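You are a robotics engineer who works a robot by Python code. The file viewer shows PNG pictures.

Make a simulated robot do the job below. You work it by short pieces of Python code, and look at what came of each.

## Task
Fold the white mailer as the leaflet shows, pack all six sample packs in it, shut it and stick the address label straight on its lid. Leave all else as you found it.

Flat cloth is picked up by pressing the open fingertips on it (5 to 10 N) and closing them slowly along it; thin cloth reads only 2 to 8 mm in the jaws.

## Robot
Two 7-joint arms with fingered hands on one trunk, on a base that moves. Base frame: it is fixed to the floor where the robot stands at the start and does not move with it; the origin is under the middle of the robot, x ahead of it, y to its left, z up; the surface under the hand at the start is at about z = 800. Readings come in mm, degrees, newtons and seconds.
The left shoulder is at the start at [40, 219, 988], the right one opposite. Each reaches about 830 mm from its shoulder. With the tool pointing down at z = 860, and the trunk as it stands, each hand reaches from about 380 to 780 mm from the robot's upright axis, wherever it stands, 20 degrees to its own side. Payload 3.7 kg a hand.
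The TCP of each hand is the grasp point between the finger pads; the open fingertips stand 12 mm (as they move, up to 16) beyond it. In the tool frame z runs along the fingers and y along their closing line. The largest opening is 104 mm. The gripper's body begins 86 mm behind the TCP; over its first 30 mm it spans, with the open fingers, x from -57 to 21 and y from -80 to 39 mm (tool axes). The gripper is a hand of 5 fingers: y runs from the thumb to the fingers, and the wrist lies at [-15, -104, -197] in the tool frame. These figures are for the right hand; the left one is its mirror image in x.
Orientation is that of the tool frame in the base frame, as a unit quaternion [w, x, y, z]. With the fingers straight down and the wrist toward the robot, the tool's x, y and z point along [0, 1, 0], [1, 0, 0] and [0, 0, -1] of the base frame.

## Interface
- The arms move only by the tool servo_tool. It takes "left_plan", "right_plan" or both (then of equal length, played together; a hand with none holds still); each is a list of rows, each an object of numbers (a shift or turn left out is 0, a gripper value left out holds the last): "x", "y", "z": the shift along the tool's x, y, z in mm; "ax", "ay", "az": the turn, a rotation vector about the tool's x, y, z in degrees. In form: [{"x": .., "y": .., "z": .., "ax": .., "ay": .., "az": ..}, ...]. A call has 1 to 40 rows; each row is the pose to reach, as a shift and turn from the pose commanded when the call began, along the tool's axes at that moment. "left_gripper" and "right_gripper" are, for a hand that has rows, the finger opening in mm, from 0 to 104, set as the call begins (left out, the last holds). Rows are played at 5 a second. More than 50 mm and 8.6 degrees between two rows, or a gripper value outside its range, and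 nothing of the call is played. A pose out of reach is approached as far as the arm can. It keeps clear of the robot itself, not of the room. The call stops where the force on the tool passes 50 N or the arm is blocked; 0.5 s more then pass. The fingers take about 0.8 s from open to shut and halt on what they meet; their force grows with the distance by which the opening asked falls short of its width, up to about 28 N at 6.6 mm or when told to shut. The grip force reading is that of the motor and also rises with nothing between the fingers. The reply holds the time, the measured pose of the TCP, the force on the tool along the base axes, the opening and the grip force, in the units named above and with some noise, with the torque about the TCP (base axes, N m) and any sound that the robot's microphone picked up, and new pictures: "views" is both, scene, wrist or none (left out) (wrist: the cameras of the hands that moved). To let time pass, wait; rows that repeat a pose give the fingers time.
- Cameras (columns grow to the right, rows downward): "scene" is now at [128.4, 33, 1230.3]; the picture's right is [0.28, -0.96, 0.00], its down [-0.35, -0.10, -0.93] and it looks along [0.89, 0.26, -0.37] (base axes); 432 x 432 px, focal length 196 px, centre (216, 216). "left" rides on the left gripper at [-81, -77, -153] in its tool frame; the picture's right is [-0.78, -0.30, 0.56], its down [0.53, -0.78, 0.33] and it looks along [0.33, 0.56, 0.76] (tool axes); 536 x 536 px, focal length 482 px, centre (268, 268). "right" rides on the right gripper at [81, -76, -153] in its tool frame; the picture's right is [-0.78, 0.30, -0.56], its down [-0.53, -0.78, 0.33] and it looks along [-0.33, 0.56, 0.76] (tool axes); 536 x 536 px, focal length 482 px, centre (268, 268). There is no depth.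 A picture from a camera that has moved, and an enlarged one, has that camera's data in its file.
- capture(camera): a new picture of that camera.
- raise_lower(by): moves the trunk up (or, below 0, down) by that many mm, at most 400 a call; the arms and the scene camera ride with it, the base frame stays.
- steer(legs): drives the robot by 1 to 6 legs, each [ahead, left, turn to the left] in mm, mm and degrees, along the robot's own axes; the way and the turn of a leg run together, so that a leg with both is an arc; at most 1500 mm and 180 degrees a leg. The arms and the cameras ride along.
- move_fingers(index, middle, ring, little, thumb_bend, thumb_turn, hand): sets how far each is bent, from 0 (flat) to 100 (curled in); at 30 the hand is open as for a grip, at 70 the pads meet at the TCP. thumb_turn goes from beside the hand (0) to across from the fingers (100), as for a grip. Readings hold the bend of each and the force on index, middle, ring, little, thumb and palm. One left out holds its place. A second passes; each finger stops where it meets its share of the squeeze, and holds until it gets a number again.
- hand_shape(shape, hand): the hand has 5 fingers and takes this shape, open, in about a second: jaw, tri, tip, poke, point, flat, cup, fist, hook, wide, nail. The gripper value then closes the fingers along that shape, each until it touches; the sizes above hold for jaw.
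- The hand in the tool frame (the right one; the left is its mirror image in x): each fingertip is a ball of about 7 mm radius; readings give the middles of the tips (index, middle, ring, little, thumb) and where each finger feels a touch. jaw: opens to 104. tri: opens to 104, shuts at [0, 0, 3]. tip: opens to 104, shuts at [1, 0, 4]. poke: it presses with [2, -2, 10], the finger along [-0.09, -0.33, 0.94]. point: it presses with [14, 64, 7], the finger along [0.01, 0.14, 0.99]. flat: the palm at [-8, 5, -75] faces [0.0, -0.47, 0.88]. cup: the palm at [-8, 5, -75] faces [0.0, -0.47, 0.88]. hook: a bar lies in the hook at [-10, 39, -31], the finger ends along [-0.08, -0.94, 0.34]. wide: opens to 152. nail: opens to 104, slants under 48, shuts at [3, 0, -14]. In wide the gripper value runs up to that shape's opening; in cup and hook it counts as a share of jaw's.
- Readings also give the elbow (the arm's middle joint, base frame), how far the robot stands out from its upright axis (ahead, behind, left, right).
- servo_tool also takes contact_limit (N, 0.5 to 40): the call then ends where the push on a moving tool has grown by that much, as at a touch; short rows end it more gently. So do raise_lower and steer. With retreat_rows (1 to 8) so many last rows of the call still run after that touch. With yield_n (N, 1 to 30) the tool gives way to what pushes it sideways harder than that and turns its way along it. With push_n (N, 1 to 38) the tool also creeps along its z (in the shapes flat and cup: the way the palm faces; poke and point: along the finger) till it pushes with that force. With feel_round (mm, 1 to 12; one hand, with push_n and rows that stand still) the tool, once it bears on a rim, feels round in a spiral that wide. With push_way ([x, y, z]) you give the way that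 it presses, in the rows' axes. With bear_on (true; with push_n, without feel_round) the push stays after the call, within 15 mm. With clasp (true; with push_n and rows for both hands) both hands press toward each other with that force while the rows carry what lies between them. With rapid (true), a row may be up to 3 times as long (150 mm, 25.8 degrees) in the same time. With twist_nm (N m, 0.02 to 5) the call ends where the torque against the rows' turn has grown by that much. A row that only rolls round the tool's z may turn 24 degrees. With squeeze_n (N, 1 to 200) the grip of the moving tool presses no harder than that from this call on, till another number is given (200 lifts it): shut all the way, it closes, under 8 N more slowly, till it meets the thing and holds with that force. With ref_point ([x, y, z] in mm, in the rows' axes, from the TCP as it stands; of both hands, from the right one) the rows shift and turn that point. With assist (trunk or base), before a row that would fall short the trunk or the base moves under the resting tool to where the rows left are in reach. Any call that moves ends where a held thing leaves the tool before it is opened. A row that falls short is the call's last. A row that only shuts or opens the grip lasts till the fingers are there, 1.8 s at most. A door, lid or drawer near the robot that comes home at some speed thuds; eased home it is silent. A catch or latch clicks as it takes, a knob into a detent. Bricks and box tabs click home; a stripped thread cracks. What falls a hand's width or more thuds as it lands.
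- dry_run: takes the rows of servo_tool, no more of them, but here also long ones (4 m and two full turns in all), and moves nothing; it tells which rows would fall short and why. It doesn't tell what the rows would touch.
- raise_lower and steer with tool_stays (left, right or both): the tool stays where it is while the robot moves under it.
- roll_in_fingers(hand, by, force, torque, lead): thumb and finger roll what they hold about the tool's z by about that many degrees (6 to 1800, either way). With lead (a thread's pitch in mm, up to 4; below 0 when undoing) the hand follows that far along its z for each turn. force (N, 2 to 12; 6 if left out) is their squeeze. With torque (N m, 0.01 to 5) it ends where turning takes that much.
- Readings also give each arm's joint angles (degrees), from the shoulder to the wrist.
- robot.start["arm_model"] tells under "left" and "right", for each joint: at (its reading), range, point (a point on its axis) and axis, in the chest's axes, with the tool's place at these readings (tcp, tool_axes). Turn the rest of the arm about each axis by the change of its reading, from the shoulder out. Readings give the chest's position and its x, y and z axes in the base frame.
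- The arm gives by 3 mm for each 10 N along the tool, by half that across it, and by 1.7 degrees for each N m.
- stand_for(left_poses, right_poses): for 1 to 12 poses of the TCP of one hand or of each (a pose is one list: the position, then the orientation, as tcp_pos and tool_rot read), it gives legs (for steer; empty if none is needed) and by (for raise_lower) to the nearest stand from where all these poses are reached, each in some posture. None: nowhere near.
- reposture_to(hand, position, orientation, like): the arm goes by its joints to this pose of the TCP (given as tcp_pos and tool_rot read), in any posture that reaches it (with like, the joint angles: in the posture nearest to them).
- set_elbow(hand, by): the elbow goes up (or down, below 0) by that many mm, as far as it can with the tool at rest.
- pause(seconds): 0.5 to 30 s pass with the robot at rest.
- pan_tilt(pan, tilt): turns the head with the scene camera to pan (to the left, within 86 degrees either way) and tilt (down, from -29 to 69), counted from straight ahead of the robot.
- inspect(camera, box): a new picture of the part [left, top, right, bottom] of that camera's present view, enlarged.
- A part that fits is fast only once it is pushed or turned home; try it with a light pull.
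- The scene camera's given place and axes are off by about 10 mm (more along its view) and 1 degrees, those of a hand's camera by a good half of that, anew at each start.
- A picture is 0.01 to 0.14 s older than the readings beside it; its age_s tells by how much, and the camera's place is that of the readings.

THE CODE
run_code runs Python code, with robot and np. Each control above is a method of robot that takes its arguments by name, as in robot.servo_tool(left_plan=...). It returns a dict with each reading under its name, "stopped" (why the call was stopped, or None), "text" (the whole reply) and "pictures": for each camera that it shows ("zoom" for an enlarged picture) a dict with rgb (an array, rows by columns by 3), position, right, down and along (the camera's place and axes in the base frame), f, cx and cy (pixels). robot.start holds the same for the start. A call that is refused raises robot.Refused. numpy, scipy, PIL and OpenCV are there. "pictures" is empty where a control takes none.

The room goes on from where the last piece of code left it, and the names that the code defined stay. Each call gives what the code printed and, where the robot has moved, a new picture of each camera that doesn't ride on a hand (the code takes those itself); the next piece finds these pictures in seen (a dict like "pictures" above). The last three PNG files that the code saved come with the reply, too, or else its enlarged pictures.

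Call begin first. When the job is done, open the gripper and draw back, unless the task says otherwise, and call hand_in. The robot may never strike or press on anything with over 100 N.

Request:
begin()

```text
The code runs in /workdir/runs/start0.
time_s: 0.0
left_tcp_pos: [328.8, 272.2, 1067.0]
left_tool_rot: [0.002, 0.707, 0.708, 0.0]
left_ft_force: [-0.5, -0.2, 0.4]
left_wrist_torque: [-0.04, -0.03, 0.0]
left_width: 103.7
left_finger_force: 0.0
left_shape: jaw
left_bend: [30.0, 30.0, 30.0, 30.0, 30.0, 97.0]
left_finger forces: [0.1, 0.0, 0.1, 0.0, 0.0, 0.0]
left_fingertips: [[-6.0, 57.7, 3.1], [11.1, 58.1, 4.3], [28.3, 60.2, 0.2], [43.6, 57.0, -18.7], [0.3, -58.7, 2.1]]
left_joint angles: [10.0, 122.5, 36.3, 120.4, 117.3, -79.9, 45.5]
left_elbow: [23.8, 482.1, 1166.5]
right_tcp_pos: [425.3, 10.5, 1015.8]
right_tool_rot: [0.001, 0.707, 0.707, -0.001]
right_ft_force: [0.0, 0.0, 0.1]
right_wrist_torque: [-0.01, 0.02, 0.01]
right_width: 103.7
right_finger_force: 0.0
right_shape: jaw
right_bend: [30.0, 30.0, 30.0, 30.0, 30.0, 97.0]
right_finger forces: [0.1, 0.0, 0.1, 0.0, 0.0, 0.1]
right_fingertips: [[6.6, 58.0, 2.7], [-11.0, 58.9, 4.3], [-27.9, 58.8, 0.2], [-43.1, 56.9, -18.9], [0.4, -59.0, 2.1]]
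right_joint angles: [118.8, 16.4, -78.6, 101.3, -96.1, 100.4, -96.4]
right_elbow: [308.5, -291.1, 1141.7]
trunk travel left (down, up): [-225.0, 246.0]
robot x, y, heading: [-0.8, -1.1, -0.1]
stands out: [502.0, 428.0, 561.0, 348.0]
chest position: [0.7, 1.1, 987.5]
chest axes: [[1.0, 0.0, -0.0003], [0.0, 1.0, -0.0014], [0.0003, 0.0014, 1.0]]
head pan, tilt: [16.2, 21.4]
at 0 s; pictures: scene
```

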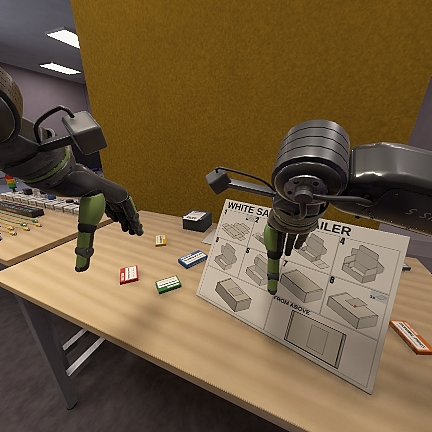

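```python
from PIL import Image
import json
def save(p,name,scale=1):
    im=Image.fromarray(p['rgb'] if isinstance(p,dict) else p)
    if scale!=1: im=im.resize((int(im.width*scale),int(im.height*scale)),Image.LANCZOS)
    im.save(name)
print(robot.start.keys())
print(robot.start['arm_model'])
r=robot.inspect(camera='scene',box=[190,180,420,410])
save(r['pictures']['zoom'],'a.png')
print(r['pictures']['zoom']['rgb'].shape)
r=robot.capture(camera='right'); save(r['pictures']['right'],'b.png')
r=robot.capture(camera='left'); save(r['pictures']['left'],'c.png')
```

```text
dict_keys(['stopped', 'text', 'time_s', 'left_tcp_pos', 'left_tool_rot', 'left_ft_force', 'left_wrist_torque', 'left_width', 'left_finger_force', 'left_shape', 'left_bend', 'left_finger forces', 'left_fingertips', 'left_joint angles', 'left_elbow', 'right_tcp_pos', 'right_tool_rot', 'right_ft_force', 'right_wrist_torque', 'right_width', 'right_finger_force', 'right_shape', 'right_bend', 'right_finger forces', 'right_fingertips', 'right_joint angles', 'right_elbow', 'trunk travel left (down, up)', 'robot x, y, heading', 'stands out', 'chest position', 'chest axes', 'head pan, tilt', 'pictures', 'arm_model'])
{'left': {'at': [9.96, 122.49, 36.26, 120.41, 117.27, -79.92, 45.48], 'range': [[-66.0, 170.0], [-23.0, 147.0], [-147.0, 147.0], [2.0, 144.0], [-164.0, 164.0], [-115.0, 115.0], [-172.0, 172.0]], 'point': [[39.7, 149.3, 0.8], [39.7, 217.8, 0.9], [30.8, 298.0, 51.3], [24.3, 478.8, 181.7], [91.5, 424.4, 223.0], [222.4, 284.7, 277.9], [255.6, 284.8, 234.0]], 'axis': [[0.0, -1.0, -0.0014], [0.9849, -0.0002, 0.1732], [0.093, -0.8428, -0.5301], [0.7003, 0.4339, -0.5668], [-0.6575, 0.7013, -0.2756], [-0.5679, -0.7016, -0.4304], [-0.6026, -0.0017, 0.7981]], 'slides': [False, False, False, False, False, False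, False], 'tcp': [327.1, 270.1, 80.7], 'tool_axes': [[-0.0016, 1.0, 0.001], [1.0, 0.0016, 0.001], [0.001, 0.001, -1.0]]}, 'right': {'at': [118.77, 16.4, -78.57, 101.3, -96.06, 100.37, -96.43], 'range': [[-66.0, 170.0], [-23.0, 147.0], [-147.0, 147.0], [2.0, 144.0], [-164.0, 164.0], [-115.0, 115.0], [-172.0, 172.0]], 'point': [[39.7, -152.0, 0.4], [39.7, -220.5, 0.3], [119.7, -247.4, 44.2], [309.3, -291.5, 152.9], [324.5, -201.8, 183.0], [320.4, -7.2, 225.2], [353.5, -7.2, 181.3]], 'axis': [[0.0, -1.0, -0.0014], [0.4816, 0.0012, -0.8764], [0.8407, -0.283, 0.4616], [-0.5211, -0.1912, 0.8318], [-0.0204, 0.9771, 0.2118], [-0.7935, 0.1131, -0.598], [0.602, 0.0014, -0.7985]], 'slides': [False, False, False, False, False, False, False], 'tcp': [424.9, 8.1, 28.0], 'tool_axes': [[0.0, 1.0, 0.0018], [1.0, 0.0, 0.0002], [0.0002, 0.0018, -1.0]]}}
(432, 432, 3)
at 0 s; pictures: a.png, b.png, c.png
```

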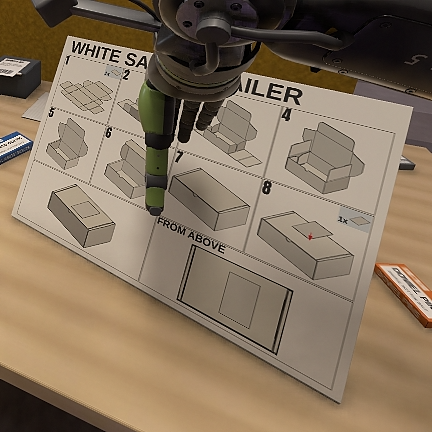

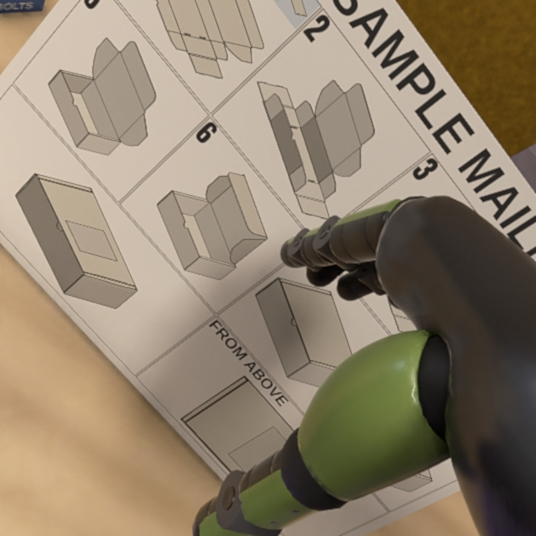

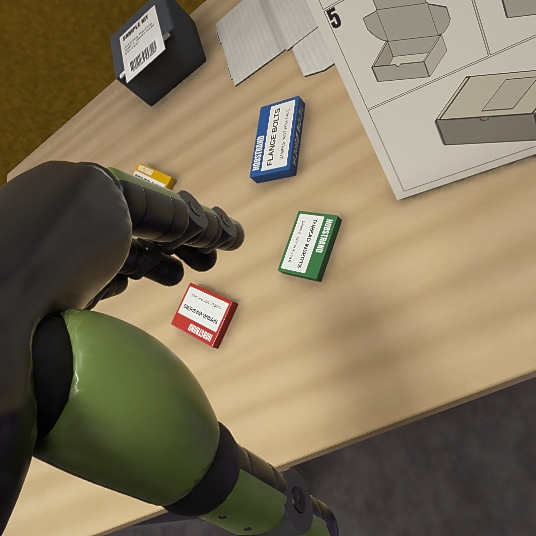

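```python
from scipy.spatial.transform import Rotation as Rot
import cv2
S={}
def upd(r):
    for k,v in r.items():
        if k not in('pictures',): S[k]=v
    return r
upd(robot.start)
def q2R(q): return Rot.from_quat([q[1],q[2],q[3],q[0]]).as_matrix()
def R2q(R):
    x,y,z,w=Rot.from_matrix(R).as_quat(); return [float(w),float(x),float(y),float(z)]
def ray(p,u,v):
    d=np.array(p['along'])+np.array(p['right'])*(u-p['cx'])/p['f']+np.array(p['down'])*(v-p['cy'])/p['f']
    return np.array(p['position'],float),d/np.linalg.norm(d)
def onz(p,u,v,z=800):
    o,d=ray(p,u,v); return o+d*(z-o[2])/d[2]
def proj(p,P):
    d=np.array(P,float)-np.array(p['position']); z=d@np.array(p['along'])
    return np.array([p['cx']+p['f']*(d@np.array(p['right']))/z,p['cy']+p['f']*(d@np.array(p['down']))/z])
np.set_printoptions(precision=1,suppress=True)
r=upd(robot.raise_lower(by=200))
print(r['text'])
ims=[]
for pan,tilt in [(60,25),(0,35),(-60,25)]:
    r=upd(robot.pan_tilt(pan=pan,tilt=tilt)); ims.append(r['pictures']['scene'])
for i,p in enumerate(ims): save(p,'abc'[i]+'.png',2)
```

```text
time_s: 3.1
left_tcp_pos: [328.9, 273.6, 1266.7]
left_tool_rot: [0.002, 0.707, 0.708, -0.001]
left_ft_force: [0.5, -0.2, -0.3]
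left_wrist_torque: [0.01, -0.01, -0.01]
left_width: 103.7
left_finger_force: 0.0
left_shape: jaw
left_bend: [30.0, 30.0, 30.0, 30.0, 30.0, 97.0]
left_finger forces: [0.0, 0.0, 0.0, 0.0, 0.0, 0.0]
left_fingertips: [[-6.0, 57.7, 3.1], [11.1, 58.1, 4.3], [28.3, 60.2, 0.2], [43.6, 57.0, -18.7], [0.3, -58.7, 2.1]]
left_joint angles: [10.0, 122.3, 36.3, 120.5, 117.2, -80.1, 45.5]
left_elbow: [22.6, 478.7, 1369.0]
right_tcp_pos: [426.6, 11.2, 1214.7]
right_tool_rot: [0.0, 0.707, 0.707, -0.001]
right_ft_force: [-0.3, 0.3, -0.9]
right_wrist_torque: [0.02, 0.0, 0.0]
right_width: 103.7
right_finger_force: 0.0
right_shape: jaw
right_bend: [30.0, 30.0, 30.0, 30.0, 30.0, 97.0]
right_finger forces: [0.1, 0.1, 0.1, 0.0, 0.1, 0.0]
right_fingertips: [[6.6, 58.0, 2.7], [-11.0, 58.9, 4.3], [-27.9, 58.8, 0.2], [-43.1, 56.9, -18.9], [0.4, -59.0, 2.1]]
right_joint angles: [118.8, 16.4, -78.6, 101.4, -96.0, 100.4, -96.4]
right_elbow: [312.3, -291.1, 1340.8]
trunk travel left (down, up): [-425.0, 46.0]
robot x, y, heading: [-0.8, -1.1, -0.1]
stands out: [502.0, 327.0, 562.0, 347.0]
chest position: [1.6, 2.0, 1186.4]
chest axes: [[1.0, 0.0, -0.0011], [0.0, 1.0, -0.0015], [0.0011, 0.0015, 1.0]]
head pan, tilt: [16.2, 21.4]
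at 8 s; pictures: scene, a.png, b.png, c.png
```

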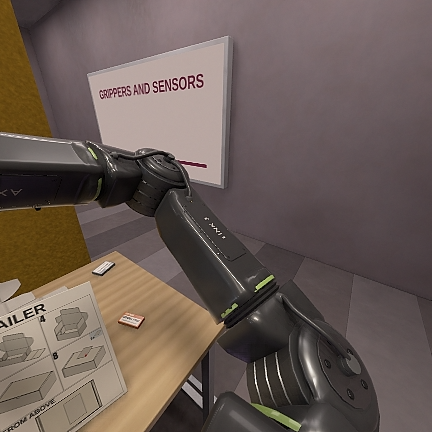

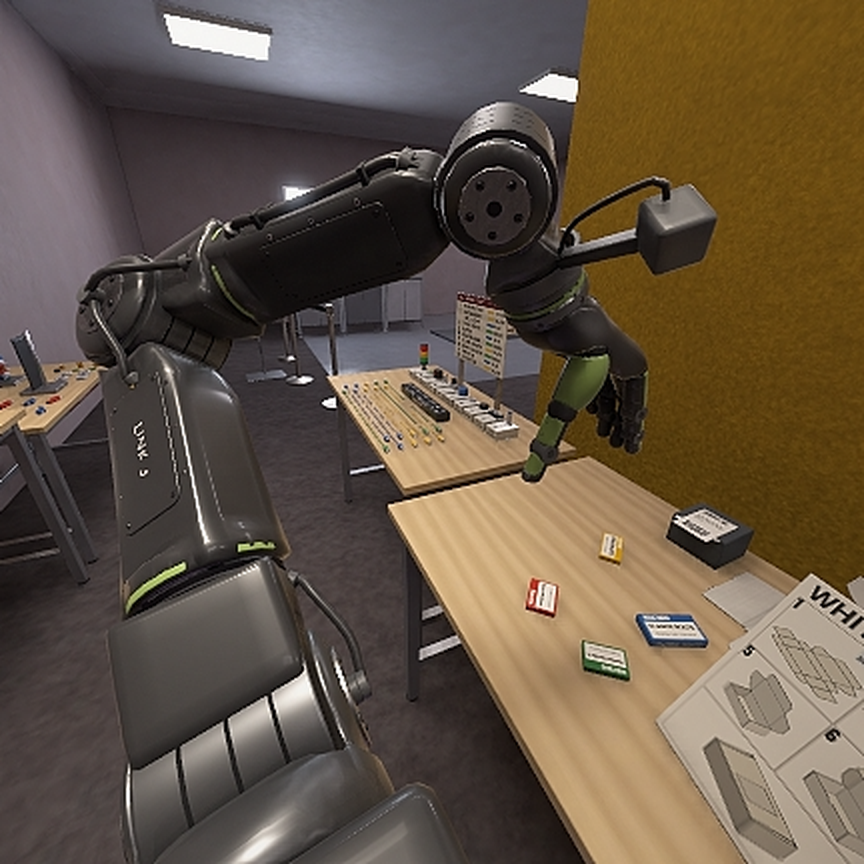

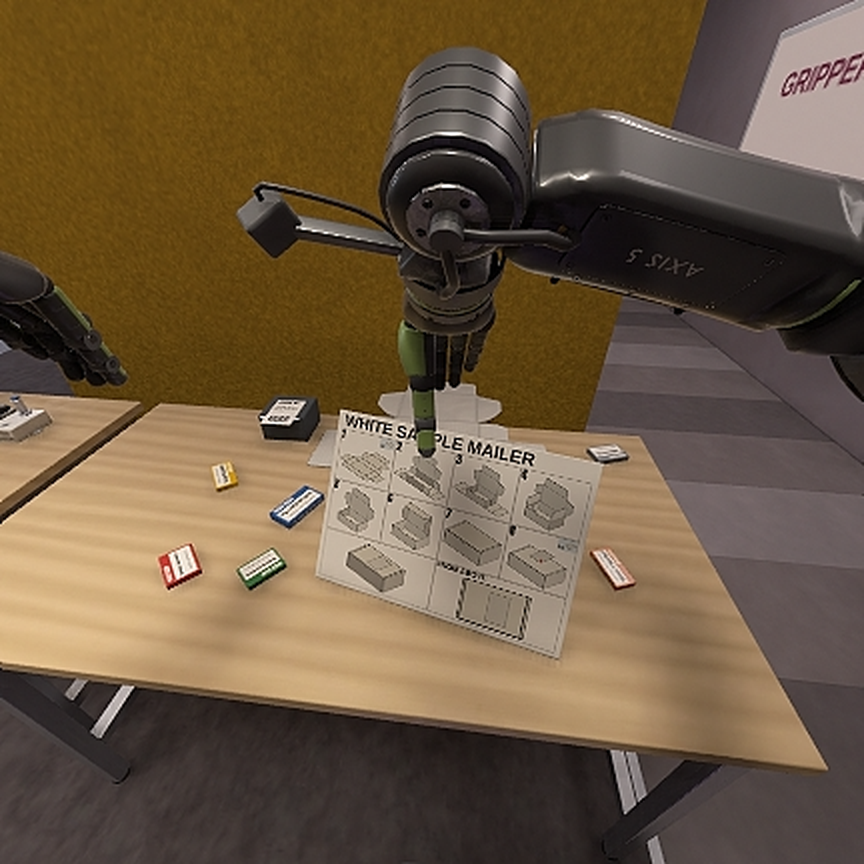

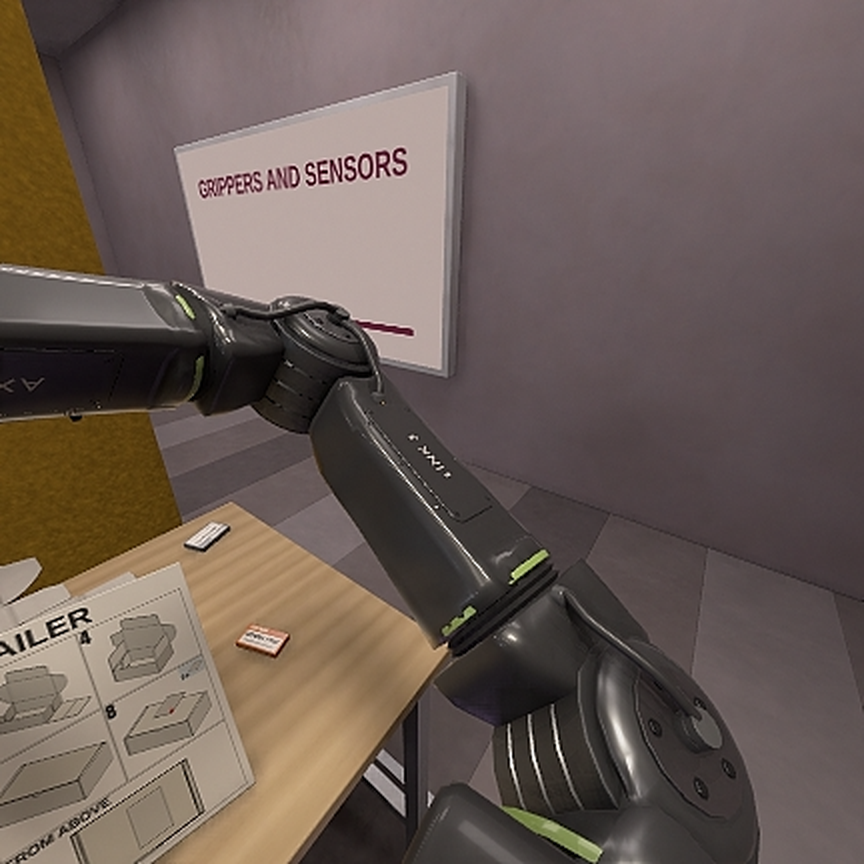

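```python
def pose(h): return np.array(S[h+'_tcp_pos'],float), q2R(S[h+'_tool_rot'])
CMD={h:pose(h) for h in('left','right')}
def mkrows(p0,R0,way,step=45,astep=8):
    # way: list of (p,R) or (p,R,step); returns rows relative to (p0,R0)
    rows=[];pa,Ra=p0,R0
    for w in way:
        pb=np.array(w[0],float);Rb=w[1] if len(w)>1 and w[1] is not None else Ra
        st=w[2] if len(w)>2 else step
        rv=Rot.from_matrix(Ra.T@Rb).as_rotvec()
        n=max(1,int(np.ceil(np.linalg.norm(pb-pa)/st)),int(np.ceil(np.degrees(np.linalg.norm(rv))/astep)))
        for i in range(1,n+1):
            p=pa+(pb-pa)*i/n;R=Ra@Rot.from_rotvec(rv*i/n).as_matrix()
            rows.append((p,R))
        pa,Ra=pb,Rb
    return rows
def rel(p0,R0,ps):
    out=[]
    for p,R in ps:
        d=R0.T@(p-p0);a=np.degrees(Rot.from_matrix(R0.T@R).as_rotvec())
        out.append(dict(x=float(d[0]),y=float(d[1]),z=float(d[2]),ax=float(a[0]),ay=float(a[1]),az=float(a[2])))
    return out
def brief(h):
    return f"{h} t={S['time_s']} p={S[h+'_tcp_pos']} q={S[h+'_tool_rot']} F={S[h+'_ft_force']} w={S[h+'_width']} gf={S[h+'_finger_force']} stop={S['stopped']}"
def go(h,way,grip=None,step=45,astep=8,hold=0,quiet=False,**kw):
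    if isinstance(way,tuple): way=[way]
    p0,R0=pose(h)
    ps=mkrows(p0,R0,way,step,astep)
    ps+= [ps[-1]]*hold
    while ps:
        chunk,ps=ps[:40],ps[40:]
        a={h+'_plan':rel(p0,R0,chunk)}
        if grip is not None: a[h+'_gripper']=grip
        r=upd(robot.servo_tool(**a,**kw))
        if r['stopped']: break
        p0,R0=chunk[-1]
    if not quiet: print(brief(h))
    return r
def dry(h,way,step=200,astep=30):
    if isinstance(way,tuple): way=[way]
    p0,R0=pose(h)
    r=robot.dry_run(**{h+'_plan':rel(p0,R0,mkrows(p0,R0,way,step,astep))})
    return r
RD=np.array([[0,1,0],[1,0,0],[0,0,-1.]]).T
def Rz(a): return Rot.from_euler('z',a,degrees=True).as_matrix()
def Ry(a): return Rot.from_euler('y',a,degrees=True).as_matrix()
def Rx(a): return Rot.from_euler('x',a,degrees=True).as_matrix()
r=dry('right',([380,-300,1215],RD)); print(r['text'])
r=go('right',([380,-300,1215],RD)); print(r['text'])
r=upd(robot.pan_tilt(pan=-5,tilt=45)); p=r['pictures']['scene']; save(p,'a.png',2); P0=p
print({k:v for k,v in p.items() if k!='rgb'})
```

```text
every row is in reach
right fingertips at the last pose, as now bent (base frame): [[436.0, -295.0, 1212.0], [437.0, -312.0, 1211.0], [437.0, -329.0, 1215.0], [435.0, -344.0, 1234.0], [319.0, -301.0, 1213.0]]
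right t=10.4 p=[380.6, -305.6, 1214.6] q=[0.0, 0.707, 0.707, -0.001] F=[0.0, -0.5, 0.0] w=104.0 gf=0.0 stop=None
time_s: 10.4
left_tcp_pos: [326.7, 272.3, 1267.8]
left_tool_rot: [0.002, 0.707, 0.708, 0.0]
left_ft_force: [0.7, 0.0, -0.5]
left_wrist_torque: [0.04, -0.01, 0.03]
left_width: 103.7
left_finger_force: 0.1
left_shape: jaw
left_bend: [30.0, 30.0, 30.0, 30.0, 30.0, 97.0]
left_finger forces: [0.0, 0.0, 0.1, 0.0, 0.1, 0.1]
left_fingertips: [[-6.0, 57.7, 3.1], [11.1, 58.1, 4.3], [28.3, 60.2, 0.2], [43.6, 57.0, -18.7], [0.3, -58.7, 2.1]]
left_joint angles: [9.9, 122.5, 36.4, 120.1, 117.4, -80.2, 45.3]
left_elbow: [25.1, 480.2, 1367.1]
right_tcp_pos: [380.6, -305.6, 1214.6]
right_tool_rot: [0.0, 0.707, 0.707, -0.001]
right_ft_force: [0.0, -0.5, 0.0]
right_wrist_torque: [-0.04, 0.01, -0.02]
right_width: 104.0
right_finger_force: 0.0
right_shape: jaw
right_bend: [30.0, 30.0, 30.0, 30.0, 30.0, 97.0]
right_finger forces: [0.1, 0.0, 0.0, 0.0, 0.0, 0.0]
right_fingertips: [[6.6, 58.0, 2.7], [-11.0, 58.9, 4.3], [-27.9, 58.8, 0.2], [-43.1, 56.9, -18.9], [0.4, -59.0, 2.1]]
right_joint angles: [119.8, 72.7, -73.8, 119.5, -87.2, 99.3, -133.2]
right_elbow: [135.0, -516.8, 1248.6]
right joints allow a turn about the tool's z of: [120.0, -30.0]
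trunk travel left (down, up): [-425.0, 46.0]
robot x, y, heading: [-0.8, -1.1, -0.1]
stands out: [457.0, 328.0, 559.0, 587.0]
chest position: [0.9, 0.3, 1186.1]
chest axes: [[1.0, 0.0, -0.0004], [0.0, 1.0, 0.0004], [0.0004, -0.0004, 1.0]]
head pan, tilt: [-59.9, 25.1]
{'position': array([ 116.7,   -8.7, 1385. ]), 'right': array([-0.1, -1. , -0. ]), 'down': array([-0.7,  0.1, -0.7]), 'along': array([ 0.7, -0.1, -0.7]), 'f': 196.3, 'cx': 216.0, 'cy': 216.0, 'age_s': 0.039}
at 12 s; pictures: scene, a.png
```

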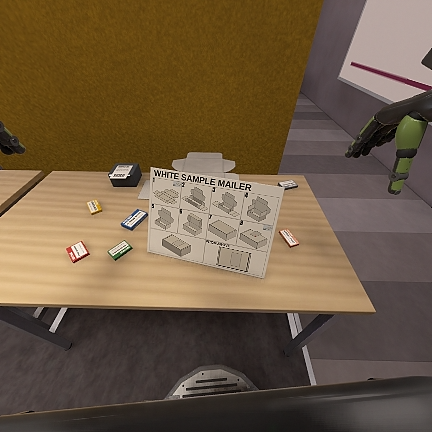

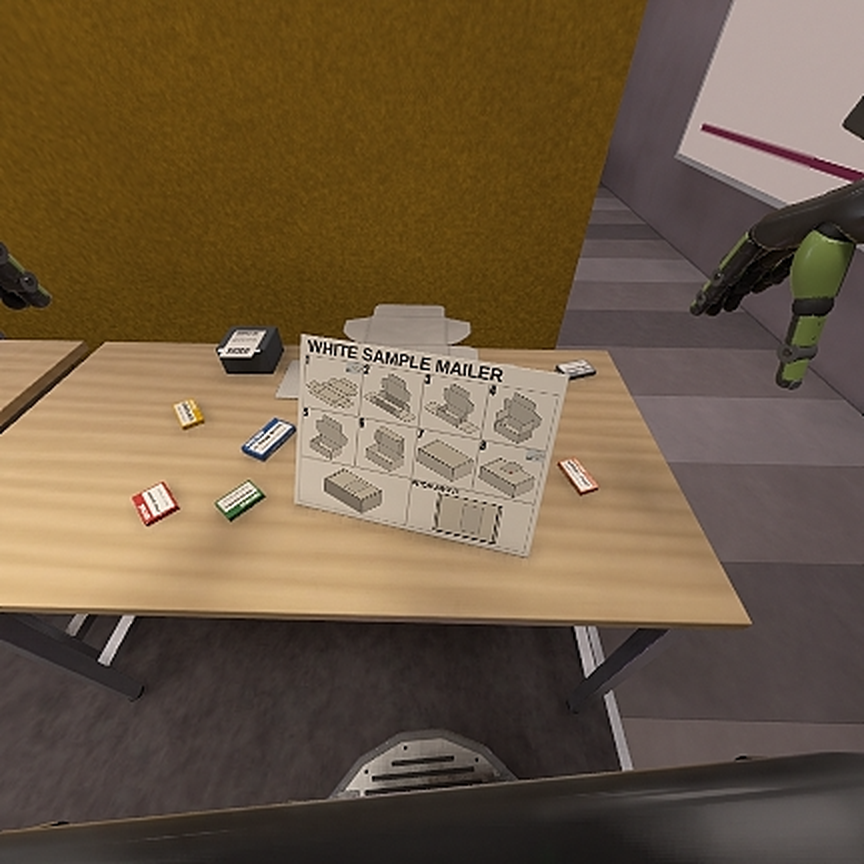

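```python
for n,(u,v) in dict(lfL=(148,252),lfR=(264,277),red=(77,251),green=(120,250),blue=(134,219),yel=(94,206),orange=(289,237),black=(287,184),disp=(125,180),edgeL=(0,303),edgeR=(374,312),farR=(304,175),farL=(52,171),mailL=(138,198)).items():
    print(n,onz(P0,u,v))
r=upd(robot.raise_lower(by=-200))
r=upd(robot.pan_tilt(pan=-5,tilt=35)); p=r['pictures']['scene']; P1=p
def zoom(cam,box,name,scale=2):
    r=robot.inspect(camera=cam,box=[int(b) for b in box]); z=r['pictures']['zoom']; save(z,name,scale); return z
zoom('scene',[130,155,230,255],'a.png');zoom('scene',[200,160,310,270],'b.png');zoom('scene',[130,160,300,330],'c.png')
```

```text
lfL [540.5 197.3 800. ]
lfR [ 409.9 -189.4  800. ]
red [567.2 451.1 800. ]
green [558.1 298.9 800. ]
blue [712.3 280.9 800. ]
yel [810.2 474.6 800. ]
orange [ 562.8 -326.9  800. ]
black [ 895.7 -436.2  800. ]
disp [1003.3  385.2  800. ]
edgeL [397.2 600.2 800. ]
edgeR [ 277.7 -471.7  800. ]
farR [ 966.7 -554.2  800. ]
farL [1126.   803.6  800. ]
mailL [849.6 290.4 800. ]
at 16 s; pictures: scene, a.png, b.png, c.png
```

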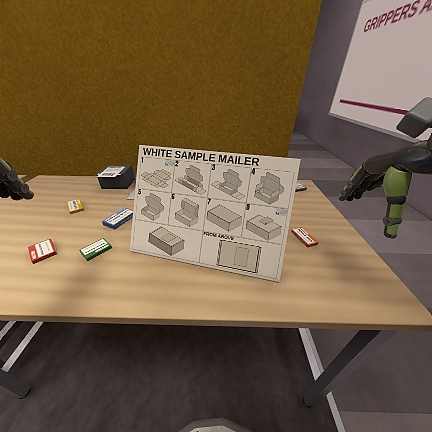

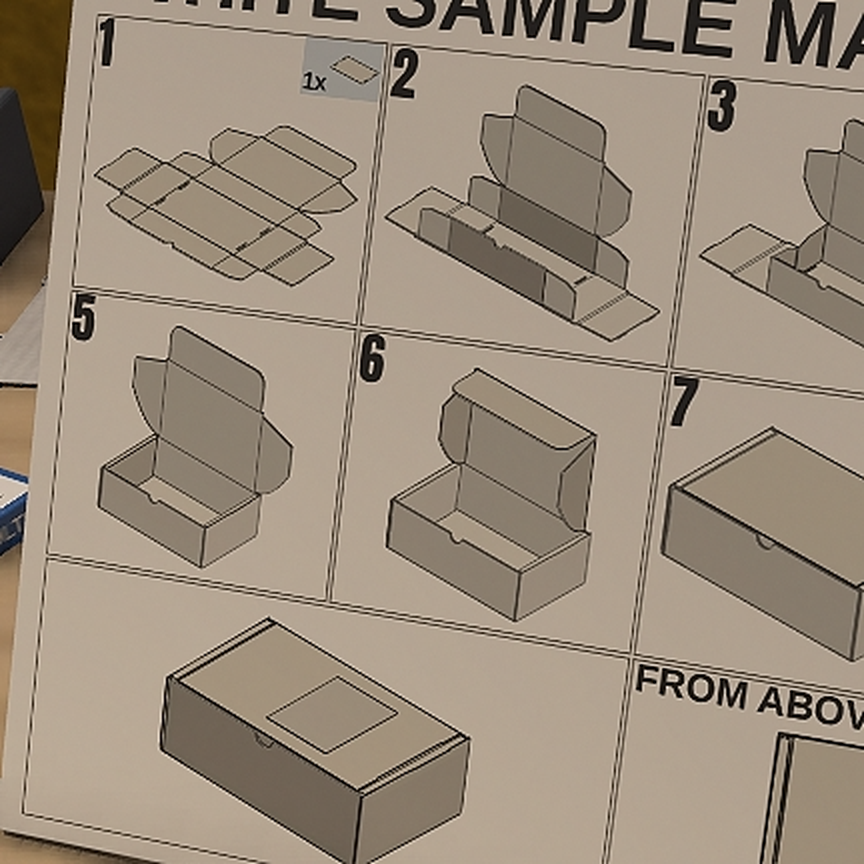

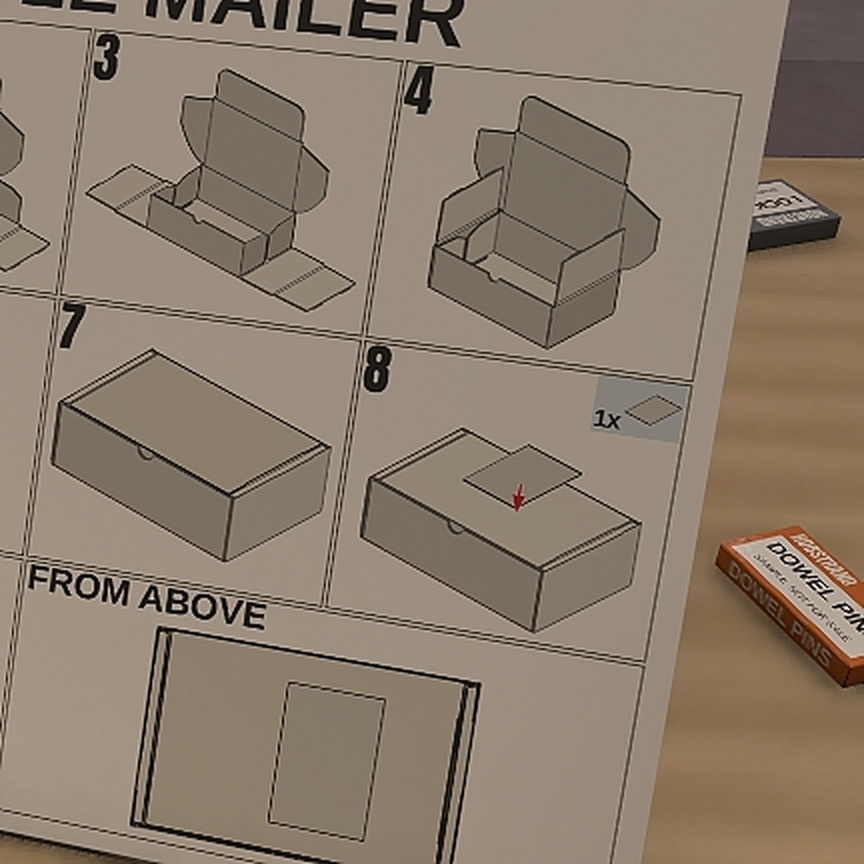

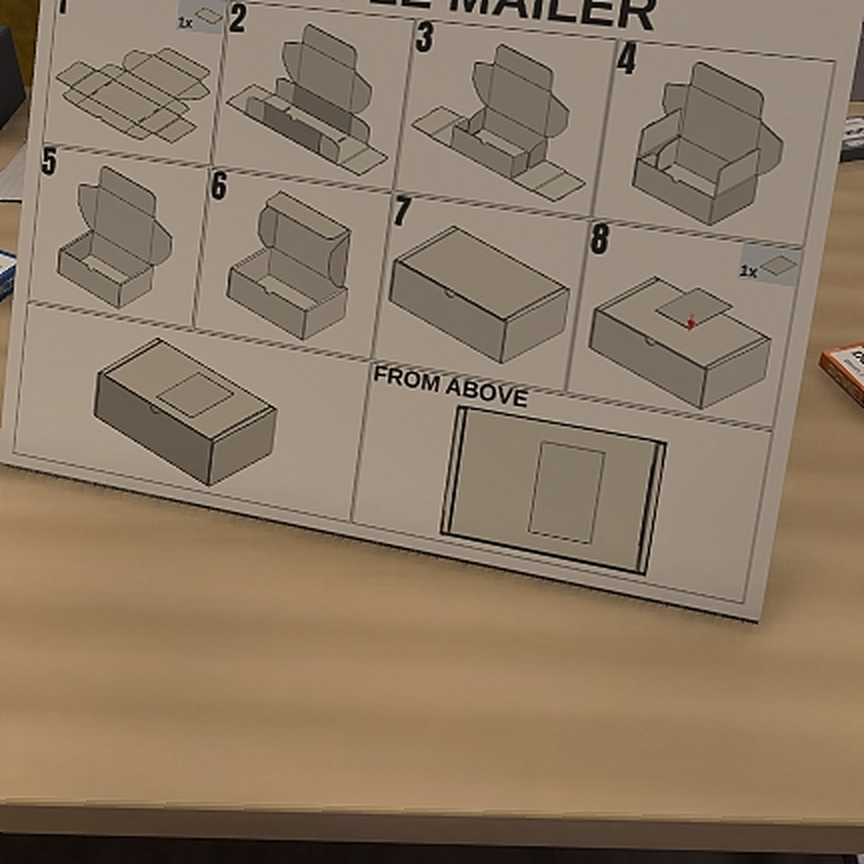

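```python
def tri(obs):
    A=np.zeros((3,3));b=np.zeros(3)
    for p,u,v in obs:
        o,d=ray(p,u,v);M=np.eye(3)-np.outer(d,d);A+=M;b+=M@o
    X=np.linalg.solve(A,b)
    return X,[round(float(np.linalg.norm(proj(p,X)-[u,v])),1) for p,u,v in obs]
print(tri([(P0,150.5,167),(P1,138.5,145)]))
print(tri([(P0,285,186),(P1,300.5,158.5)]))
print(tri([(P0,148,252),(P1,129.5,251.5)]))
print(tri([(P0,264,277),(P1,280,282)]))
r=upd(robot.raise_lower(by=240))
r=upd(robot.pan_tilt(pan=-5,tilt=35)); P2=r['pictures']['scene']
Z2=zoom('scene',[120,150,310,340],'a.png')
Rc=Rz(0)@RD
for way in [([650,-100,1250],RD),([700,-50,1250],Ry(-20)@RD)]:
    print(dry('right',way)['text'])
```

```text
(array([ 674.8,  148.1, 1059.7]), [0.1, 0.1])
(array([ 548.5, -241.1, 1054.3]), [0.2, 0.2])
(array([528.5, 192.3, 816.1]), [0.2, 0.3])
(array([ 412.5, -192.1,  793.7]), [0.3, 0.4])
every row is in reach
right fingertips at the last pose, as now bent (base frame): [[705.0, -93.0, 1249.0], [706.0, -110.0, 1248.0], [706.0, -127.0, 1252.0], [704.0, -142.0, 1271.0], [588.0, -99.0, 1250.0]]
every row is in reach
right fingertips at the last pose, as now bent (base frame): [[753.0, -43.0, 1269.0], [754.0, -60.0, 1269.0], [753.0, -77.0, 1272.0], [744.0, -92.0, 1290.0], [642.0, -49.0, 1230.0]]
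at 21 s; pictures: scene, a.png
```

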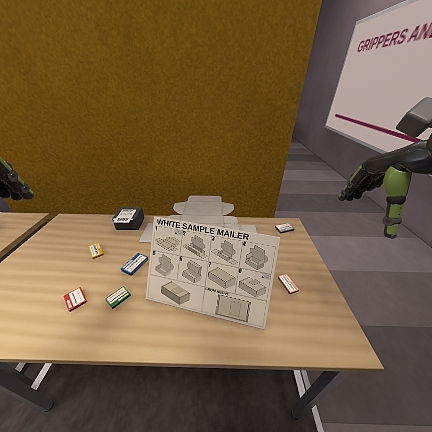

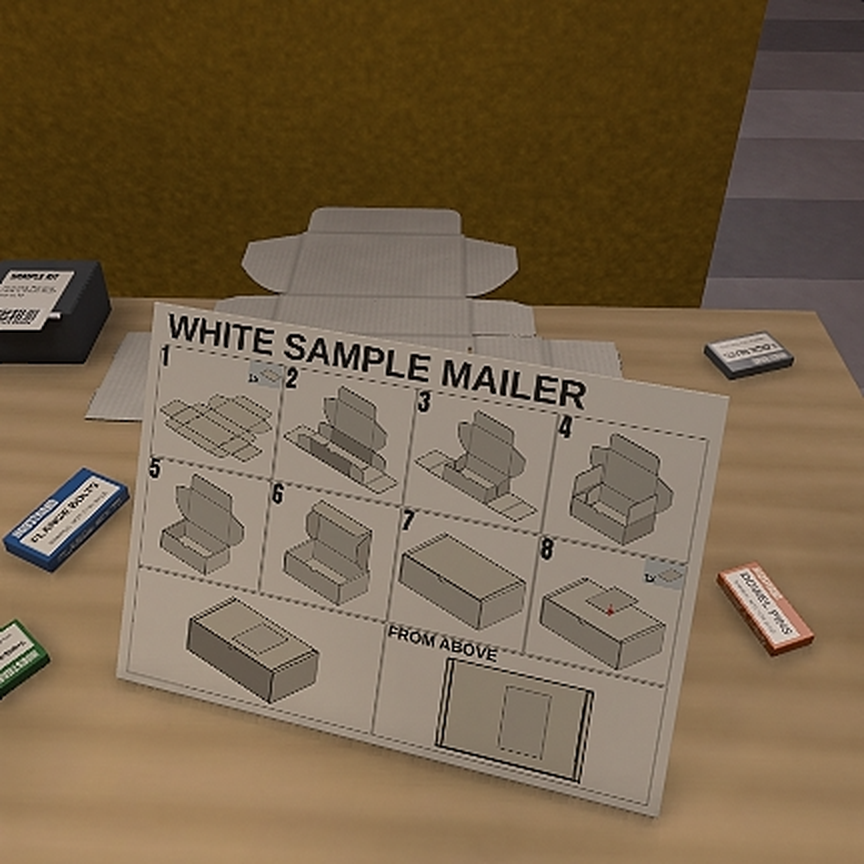

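```python
r=go('right',([680,-30,1270],Rz(25)@Ry(8)@RD))
r=robot.capture(camera='right'); A1=r['pictures']['right']; save(A1,'a.png',2)
print({k:v for k,v in A1.items() if k!='rgb'})
print(S['right_joint angles'])
```

```text
right t=23.7 p=[641.0, -59.0, 1268.3] q=[-0.033, 0.558, 0.828, -0.049] F=[-0.1, 0.0, -0.9] w=104.0 gf=0.1 stop=None
{'position': array([ 556.4,   -6.2, 1428.6]), 'right': array([ 0.6, -0.6,  0.5]), 'down': array([-0.6, -0.8, -0.2]), 'along': array([ 0.6, -0.1, -0.8]), 'f': 482.2, 'cx': 268.0, 'cy': 268.0, 'age_s': 0.047}
[112.6, 4.5, -80.1, 32.9, -91.5, 85.2, -171.9]
at 24 s; pictures: scene, a.png
```

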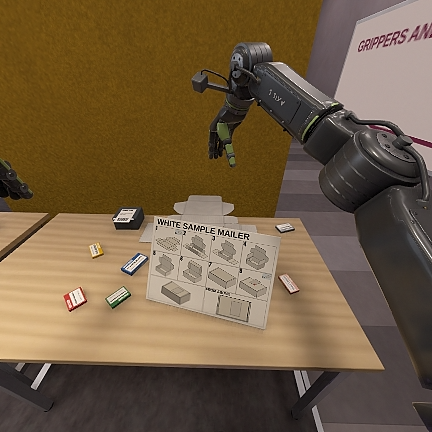

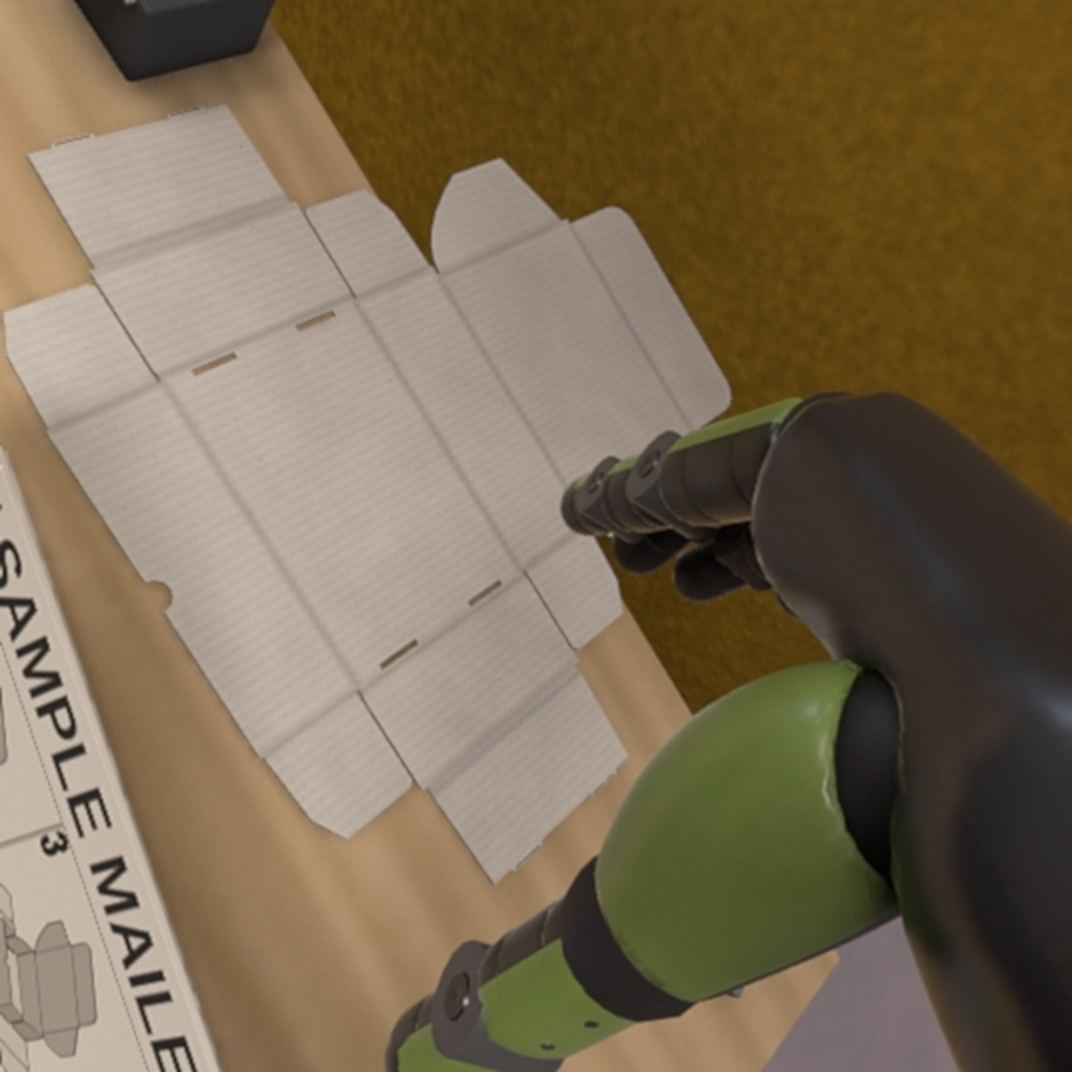

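```python
def topview(p,x0,x1,y0,y1,z=803,res=1.5,grid=50,name=None,yaw=0,org=(0,0)):
    # image: up = +x, left = +y
    H=int((x1-x0)*res);W=int((y1-y0)*res)
    xs=x1-(np.arange(H)+.5)/res;ys=y1-(np.arange(W)+.5)/res
    X,Y=np.meshgrid(xs,ys,indexing='ij')
    c,s=np.cos(np.radians(yaw)),np.sin(np.radians(yaw))
    X,Y=org[0]+c*X-s*Y,org[1]+s*X+c*Y
    D=np.stack([X,Y,np.full_like(X,z)],-1)-np.array(p['position'])
    zz=D@np.array(p['along']);u=p['cx']+p['f']*(D@np.array(p['right']))/zz;v=p['cy']+p['f']*(D@np.array(p['down']))/zz
    u[zz<=0]=-10
    im=cv2.remap(np.ascontiguousarray(p['rgb']),(u-.5).astype(np.float32),(v-.5).astype(np.float32),cv2.INTER_CUBIC)
    if grid:
        ov=im.copy()
        for x in np.arange(np.ceil(x0/grid)*grid,x1,grid):
            r_=int((x1-x)*res);cv2.line(ov,(0,r_),(W,r_),(0,255,255),1)
        for y in np.arange(np.ceil(y0/grid)*grid,y1,grid):
            c_=int((y1-y)*res);cv2.line(ov,(c_,0),(c_,H),(0,255,255),1)
        im=cv2.addWeighted(ov,.25,im,.75,0)
        for x in np.arange(np.ceil(x0/grid)*grid,x1,grid):
            cv2.putText(im,str(int(x)),(2,int((x1-x)*res)-2),0,.45,(255,0,0),1)
        for y in np.arange(np.ceil(y0/grid)*grid,y1,grid):
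            cv2.putText(im,str(int(y)),(int((y1-y)*res)+2,12),0,.45,(255,0,0),1)
    if name: save(im,name)
    return im
topview(A1,650,1300,-350,400,name='a.png')
pts=dict(bFL=(159,379),bBL=(356,297),bFR=(359,691),bBR=(525,571),fwL=(49,431),fwR=(263,757),bwL=(438,273),lidL=(569,223),sideL1=(92,271),sideL2=(296,202),endL1=(28,155),endL2=(227,105),sideR1=(424,790),sideR2=(579,667),endR1=(496,884),endR2=(628,756),earFL=(4,313),earFR=(347,838),tuckL=(630,213),tuckR=(733,395),dust=(501,158),dust2=(455,173))
for k,(u,v) in pts.items(): print(k,onz(A1,u/2,v/2,803))
```

```text
bFL [810.4 133.7 803. ]
bBL [974.7 117.  803. ]
bFR [ 786.6 -110.8  803. ]
bBR [ 951.1 -126.4  803. ]
fwL [733.4 138.1 803. ]
fwR [ 710.2 -101.8  803. ]
bwL [1052.2  101.6  803. ]
lidL [1206.5   81.3  803. ]
sideL1 [819.5 214.2 803. ]
sideL2 [981.5 198.7 803. ]
endL1 [833.5 297.3 803. ]
endL2 [982.8 282.4 803. ]
sideR1 [ 779.6 -192.5  803. ]
sideR2 [ 938.7 -211.8  803. ]
endR1 [ 778.5 -277.6  803. ]
endR2 [ 926.3 -291.4  803. ]
earFL [757.  213.1 803. ]
earFR [ 719.2 -178.3  803. ]
tuckL [1280.6   59.9  803. ]
tuckR [1257.7 -135.4  803. ]
dust [1182.8  158.6  803. ]
dust2 [1128.8  165.   803. ]
at 24 s; pictures: a.png
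```

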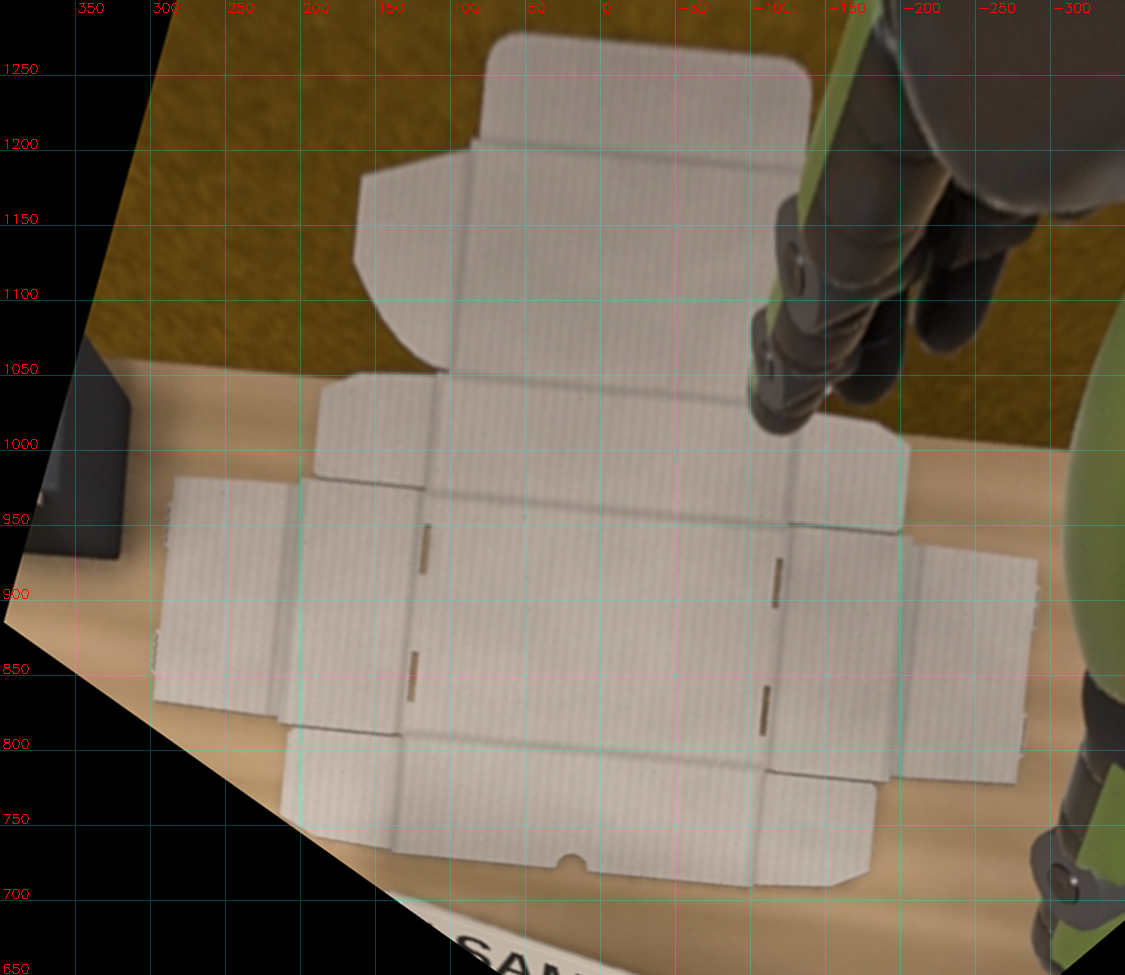

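```python
r=go('right',([420,-300,1255],RD))
print(S['right_joint angles'])
print(dry('left',([660,430,1200],Rz(-45)@RD))['text'])
print(dry('left',([660,430,1200],Rz(0)@RD))['text'])
print(S['left_joint angles'])
```

```text
right t=26.0 p=[417.9, -298.1, 1253.7] q=[0.0, 0.707, 0.707, -0.001] F=[-0.7, -0.9, 0.1] w=104.0 gf=0.0 stop=None
[117.6, 68.4, -76.1, 114.5, -91.1, 96.1, -134.4]
left hand would fall short: row 2 (row 2: joint 1, 2 at its end (1 is at the shoulder); short by 39.0 mm and 4.0 degrees; no clear posture reaches the last pose from here; it does with the base 100.0 mm ahead and 0.0 to the left; it does with the tool turned by [21.0, -21.0, 0.0] degrees about the base axes; with assist the robot looks for a place from which the rows are in reach)
left fingertips at the last pose, as now bent (base frame): [[695.0, 384.0, 1198.0], [708.0, 396.0, 1197.0], [721.0, 407.0, 1201.0], [729.0, 420.0, 1220.0], [617.0, 471.0, 1199.0]]
every row is in reach
left fingertips at the last pose, as now bent (base frame): [[716.0, 424.0, 1198.0], [717.0, 441.0, 1197.0], [718.0, 458.0, 1201.0], [715.0, 473.0, 1220.0], [599.0, 430.0, 1199.0]]
[10.1, 122.3, 35.9, 120.6, 117.2, -79.8, 45.5]
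at 26 s; pictures: scene
```

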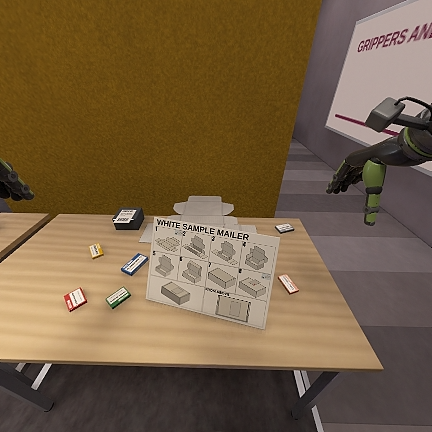

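```python
AM=robot.start['arm_model']
def fk_chest(h,q,pts=False):
    m=AM[h];R=np.eye(3);t=np.zeros(3);P=[];A=[]
    for i in range(7):
        a=np.array(m['axis'][i]);a=a/np.linalg.norm(a);c=np.array(m['point'][i])
        P.append(R@c+t);A.append(R@a)
        Ri=Rot.from_rotvec(a*np.radians(q[i]-m['at'][i])).as_matrix()
        t=t+R@(c-Ri@c);R=R@Ri
    p=R@np.array(m['tcp'])+t;Rt=R@np.array(m['tool_axes']).T
    return (p,Rt,np.array(P),np.array(A)) if pts else (p,Rt)
def chest(): return np.array(S['chest position']),np.array(S['chest axes']).T
def fk(h,q,ch=None):
    c,C=ch or chest();p,R,P,A=fk_chest(h,q,True);return C@p+c,C@R,P@C.T+c
for h in('left','right'):
    p,R,P=fk(h,S[h+'_joint angles']);print(h,p,S[h+'_tcp_pos'],R2q(R));print(P)
    print(fk_chest(h,[0]*7,True))
r=upd(robot.steer(legs=[[0,600,0]]));print(r['text'])
r=upd(robot.pan_tilt(pan=-25,tilt=45)); P3=r['pictures']['scene'];save(P3,'a.png',2)
```

```text
left [ 327.6  271.  1307.7] [328.7, 272.5, 1306.3] [-0.0003339280425010346, 0.7063031988691323, 0.7079084690236476, -0.0011310366434984494]
[[  40.1  149.6 1229.9]
 [  40.1  218.1 1230. ]
 [  31.2  298.5 1280.1]
 [  24.7  479.8 1409.8]
 [  92.1  425.5 1450.8]
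 [ 223.5  286.  1505.2]
 [ 256.5  286.  1461.2]]
(array([   4.6,  203.9, -829.7]), array([[-0. ,  0.8, -0.6],
       [ 1. ,  0. ,  0. ],
       [ 0. , -0.6, -0.8]]), array([[  39.7,  149.3,    0.8],
       [  39.7,  217.8,    0.9],
       [  39.7,  217.9,  -94.2],
       [  59.8,  218.2, -316.3],
       [  39.8,  218.3, -410.1],
       [  39.9,  218.5, -609.2],
       [  39.9,  218.6, -664.3]]), array([[ 0., -1., -0.],
       [ 1.,  0.,  0.],
       [-0., -0.,  1.],
       [ 0., -1., -0.],
       [-0., -0.,  1.],
       [ 0., -1., -0.],
       [-0., -0.,  1.]]))
right [ 417.6 -299.1 1254.3] [417.9, -298.1, 1253.7] [-2.7161072811584835e-05, 0.7072119735833571, 0.7070015104807498, 0.00029641279908137444]
[[  40.1 -151.7 1229.5]
 [  40.1 -220.2 1229.4]
 [  71.2 -308.7 1245.4]
 [ 157.4 -508.1 1295.6]
 [ 215.2 -455.5 1351.1]
 [ 313.1 -314.1 1451.5]
 [ 346.1 -314.1 1407.6]]
(array([   4.6, -204.3, -830.1]), array([[-0. ,  0.8, -0.6],
       [ 1. ,  0. ,  0. ],
       [ 0. , -0.6, -0.8]]), array([[  39.7, -152. ,    0.4],
       [  39.7, -220.5,    0.3],
       [  39.7, -220.3,  -94.8],
       [  59.7, -220.1, -316.9],
       [  39.7, -219.9, -410.6],
       [  39.8, -219.7, -609.8],
       [  39.9, -219.6, -664.7]]), array([[ 0., -1., -0.],
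       [-1., -0., -0.],
       [ 0.,  0., -1.],
       [ 0., -1., -0.],
       [ 0.,  0., -1.],
       [ 0., -1., -0.],
       [ 0.,  0., -1.]]))
time_s: 29.9
left_tcp_pos: [329.3, 875.8, 1306.5]
left_tool_rot: [0.001, 0.707, 0.707, 0.0]
left_ft_force: [-0.7, 0.3, 0.2]
left_wrist_torque: [-0.01, -0.02, -0.01]
left_width: 103.7
left_finger_force: 0.1
left_shape: jaw
left_bend: [30.0, 30.0, 30.0, 30.0, 30.0, 97.0]
left_finger forces: [0.0, 0.0, 0.1, 0.0, 0.0, 0.1]
left_fingertips: [[-6.0, 57.7, 3.1], [11.1, 58.1, 4.3], [28.3, 60.2, 0.2], [43.6, 57.0, -18.7], [0.3, -58.7, 2.1]]
left_joint angles: [10.1, 122.3, 35.9, 120.6, 117.2, -79.8, 45.5]
left_elbow: [26.7, 1085.4, 1411.8]
right_tcp_pos: [418.1, 304.3, 1252.5]
right_tool_rot: [-0.002, 0.708, 0.706, -0.001]
right_ft_force: [0.2, 0.6, -0.1]
right_wrist_torque: [0.01, 0.04, 0.03]
right_width: 104.0
right_finger_force: 0.0
right_shape: jaw
right_bend: [30.0, 30.0, 30.0, 30.0, 30.0, 97.0]
right_finger forces: [0.1, 0.0, 0.1, 0.0, 0.0, 0.0]
right_fingertips: [[6.6, 58.0, 2.7], [-11.0, 58.9, 4.3], [-27.9, 58.8, 0.2], [-43.1, 56.9, -18.9], [0.4, -59.0, 2.1]]
right_joint angles: [117.6, 68.3, -76.1, 114.4, -91.0, 96.3, -134.4]
right_elbow: [152.2, 97.4, 1295.0]
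trunk travel left (down, up): [-466.0, 5.0]
robot x, y, heading: [1.5, 603.5, -0.2]
stands out: [495.0, 293.0, 557.0, 579.0]
chest position: [2.0, 602.6, 1228.5]
chest axes: [[1.0, -0.001, -0.001], [0.001, 1.0, 0.0015], [0.001, -0.0015, 1.0]]
head pan, tilt: [-5.0, 35.1]
at 31 s; pictures: scene, a.png
```

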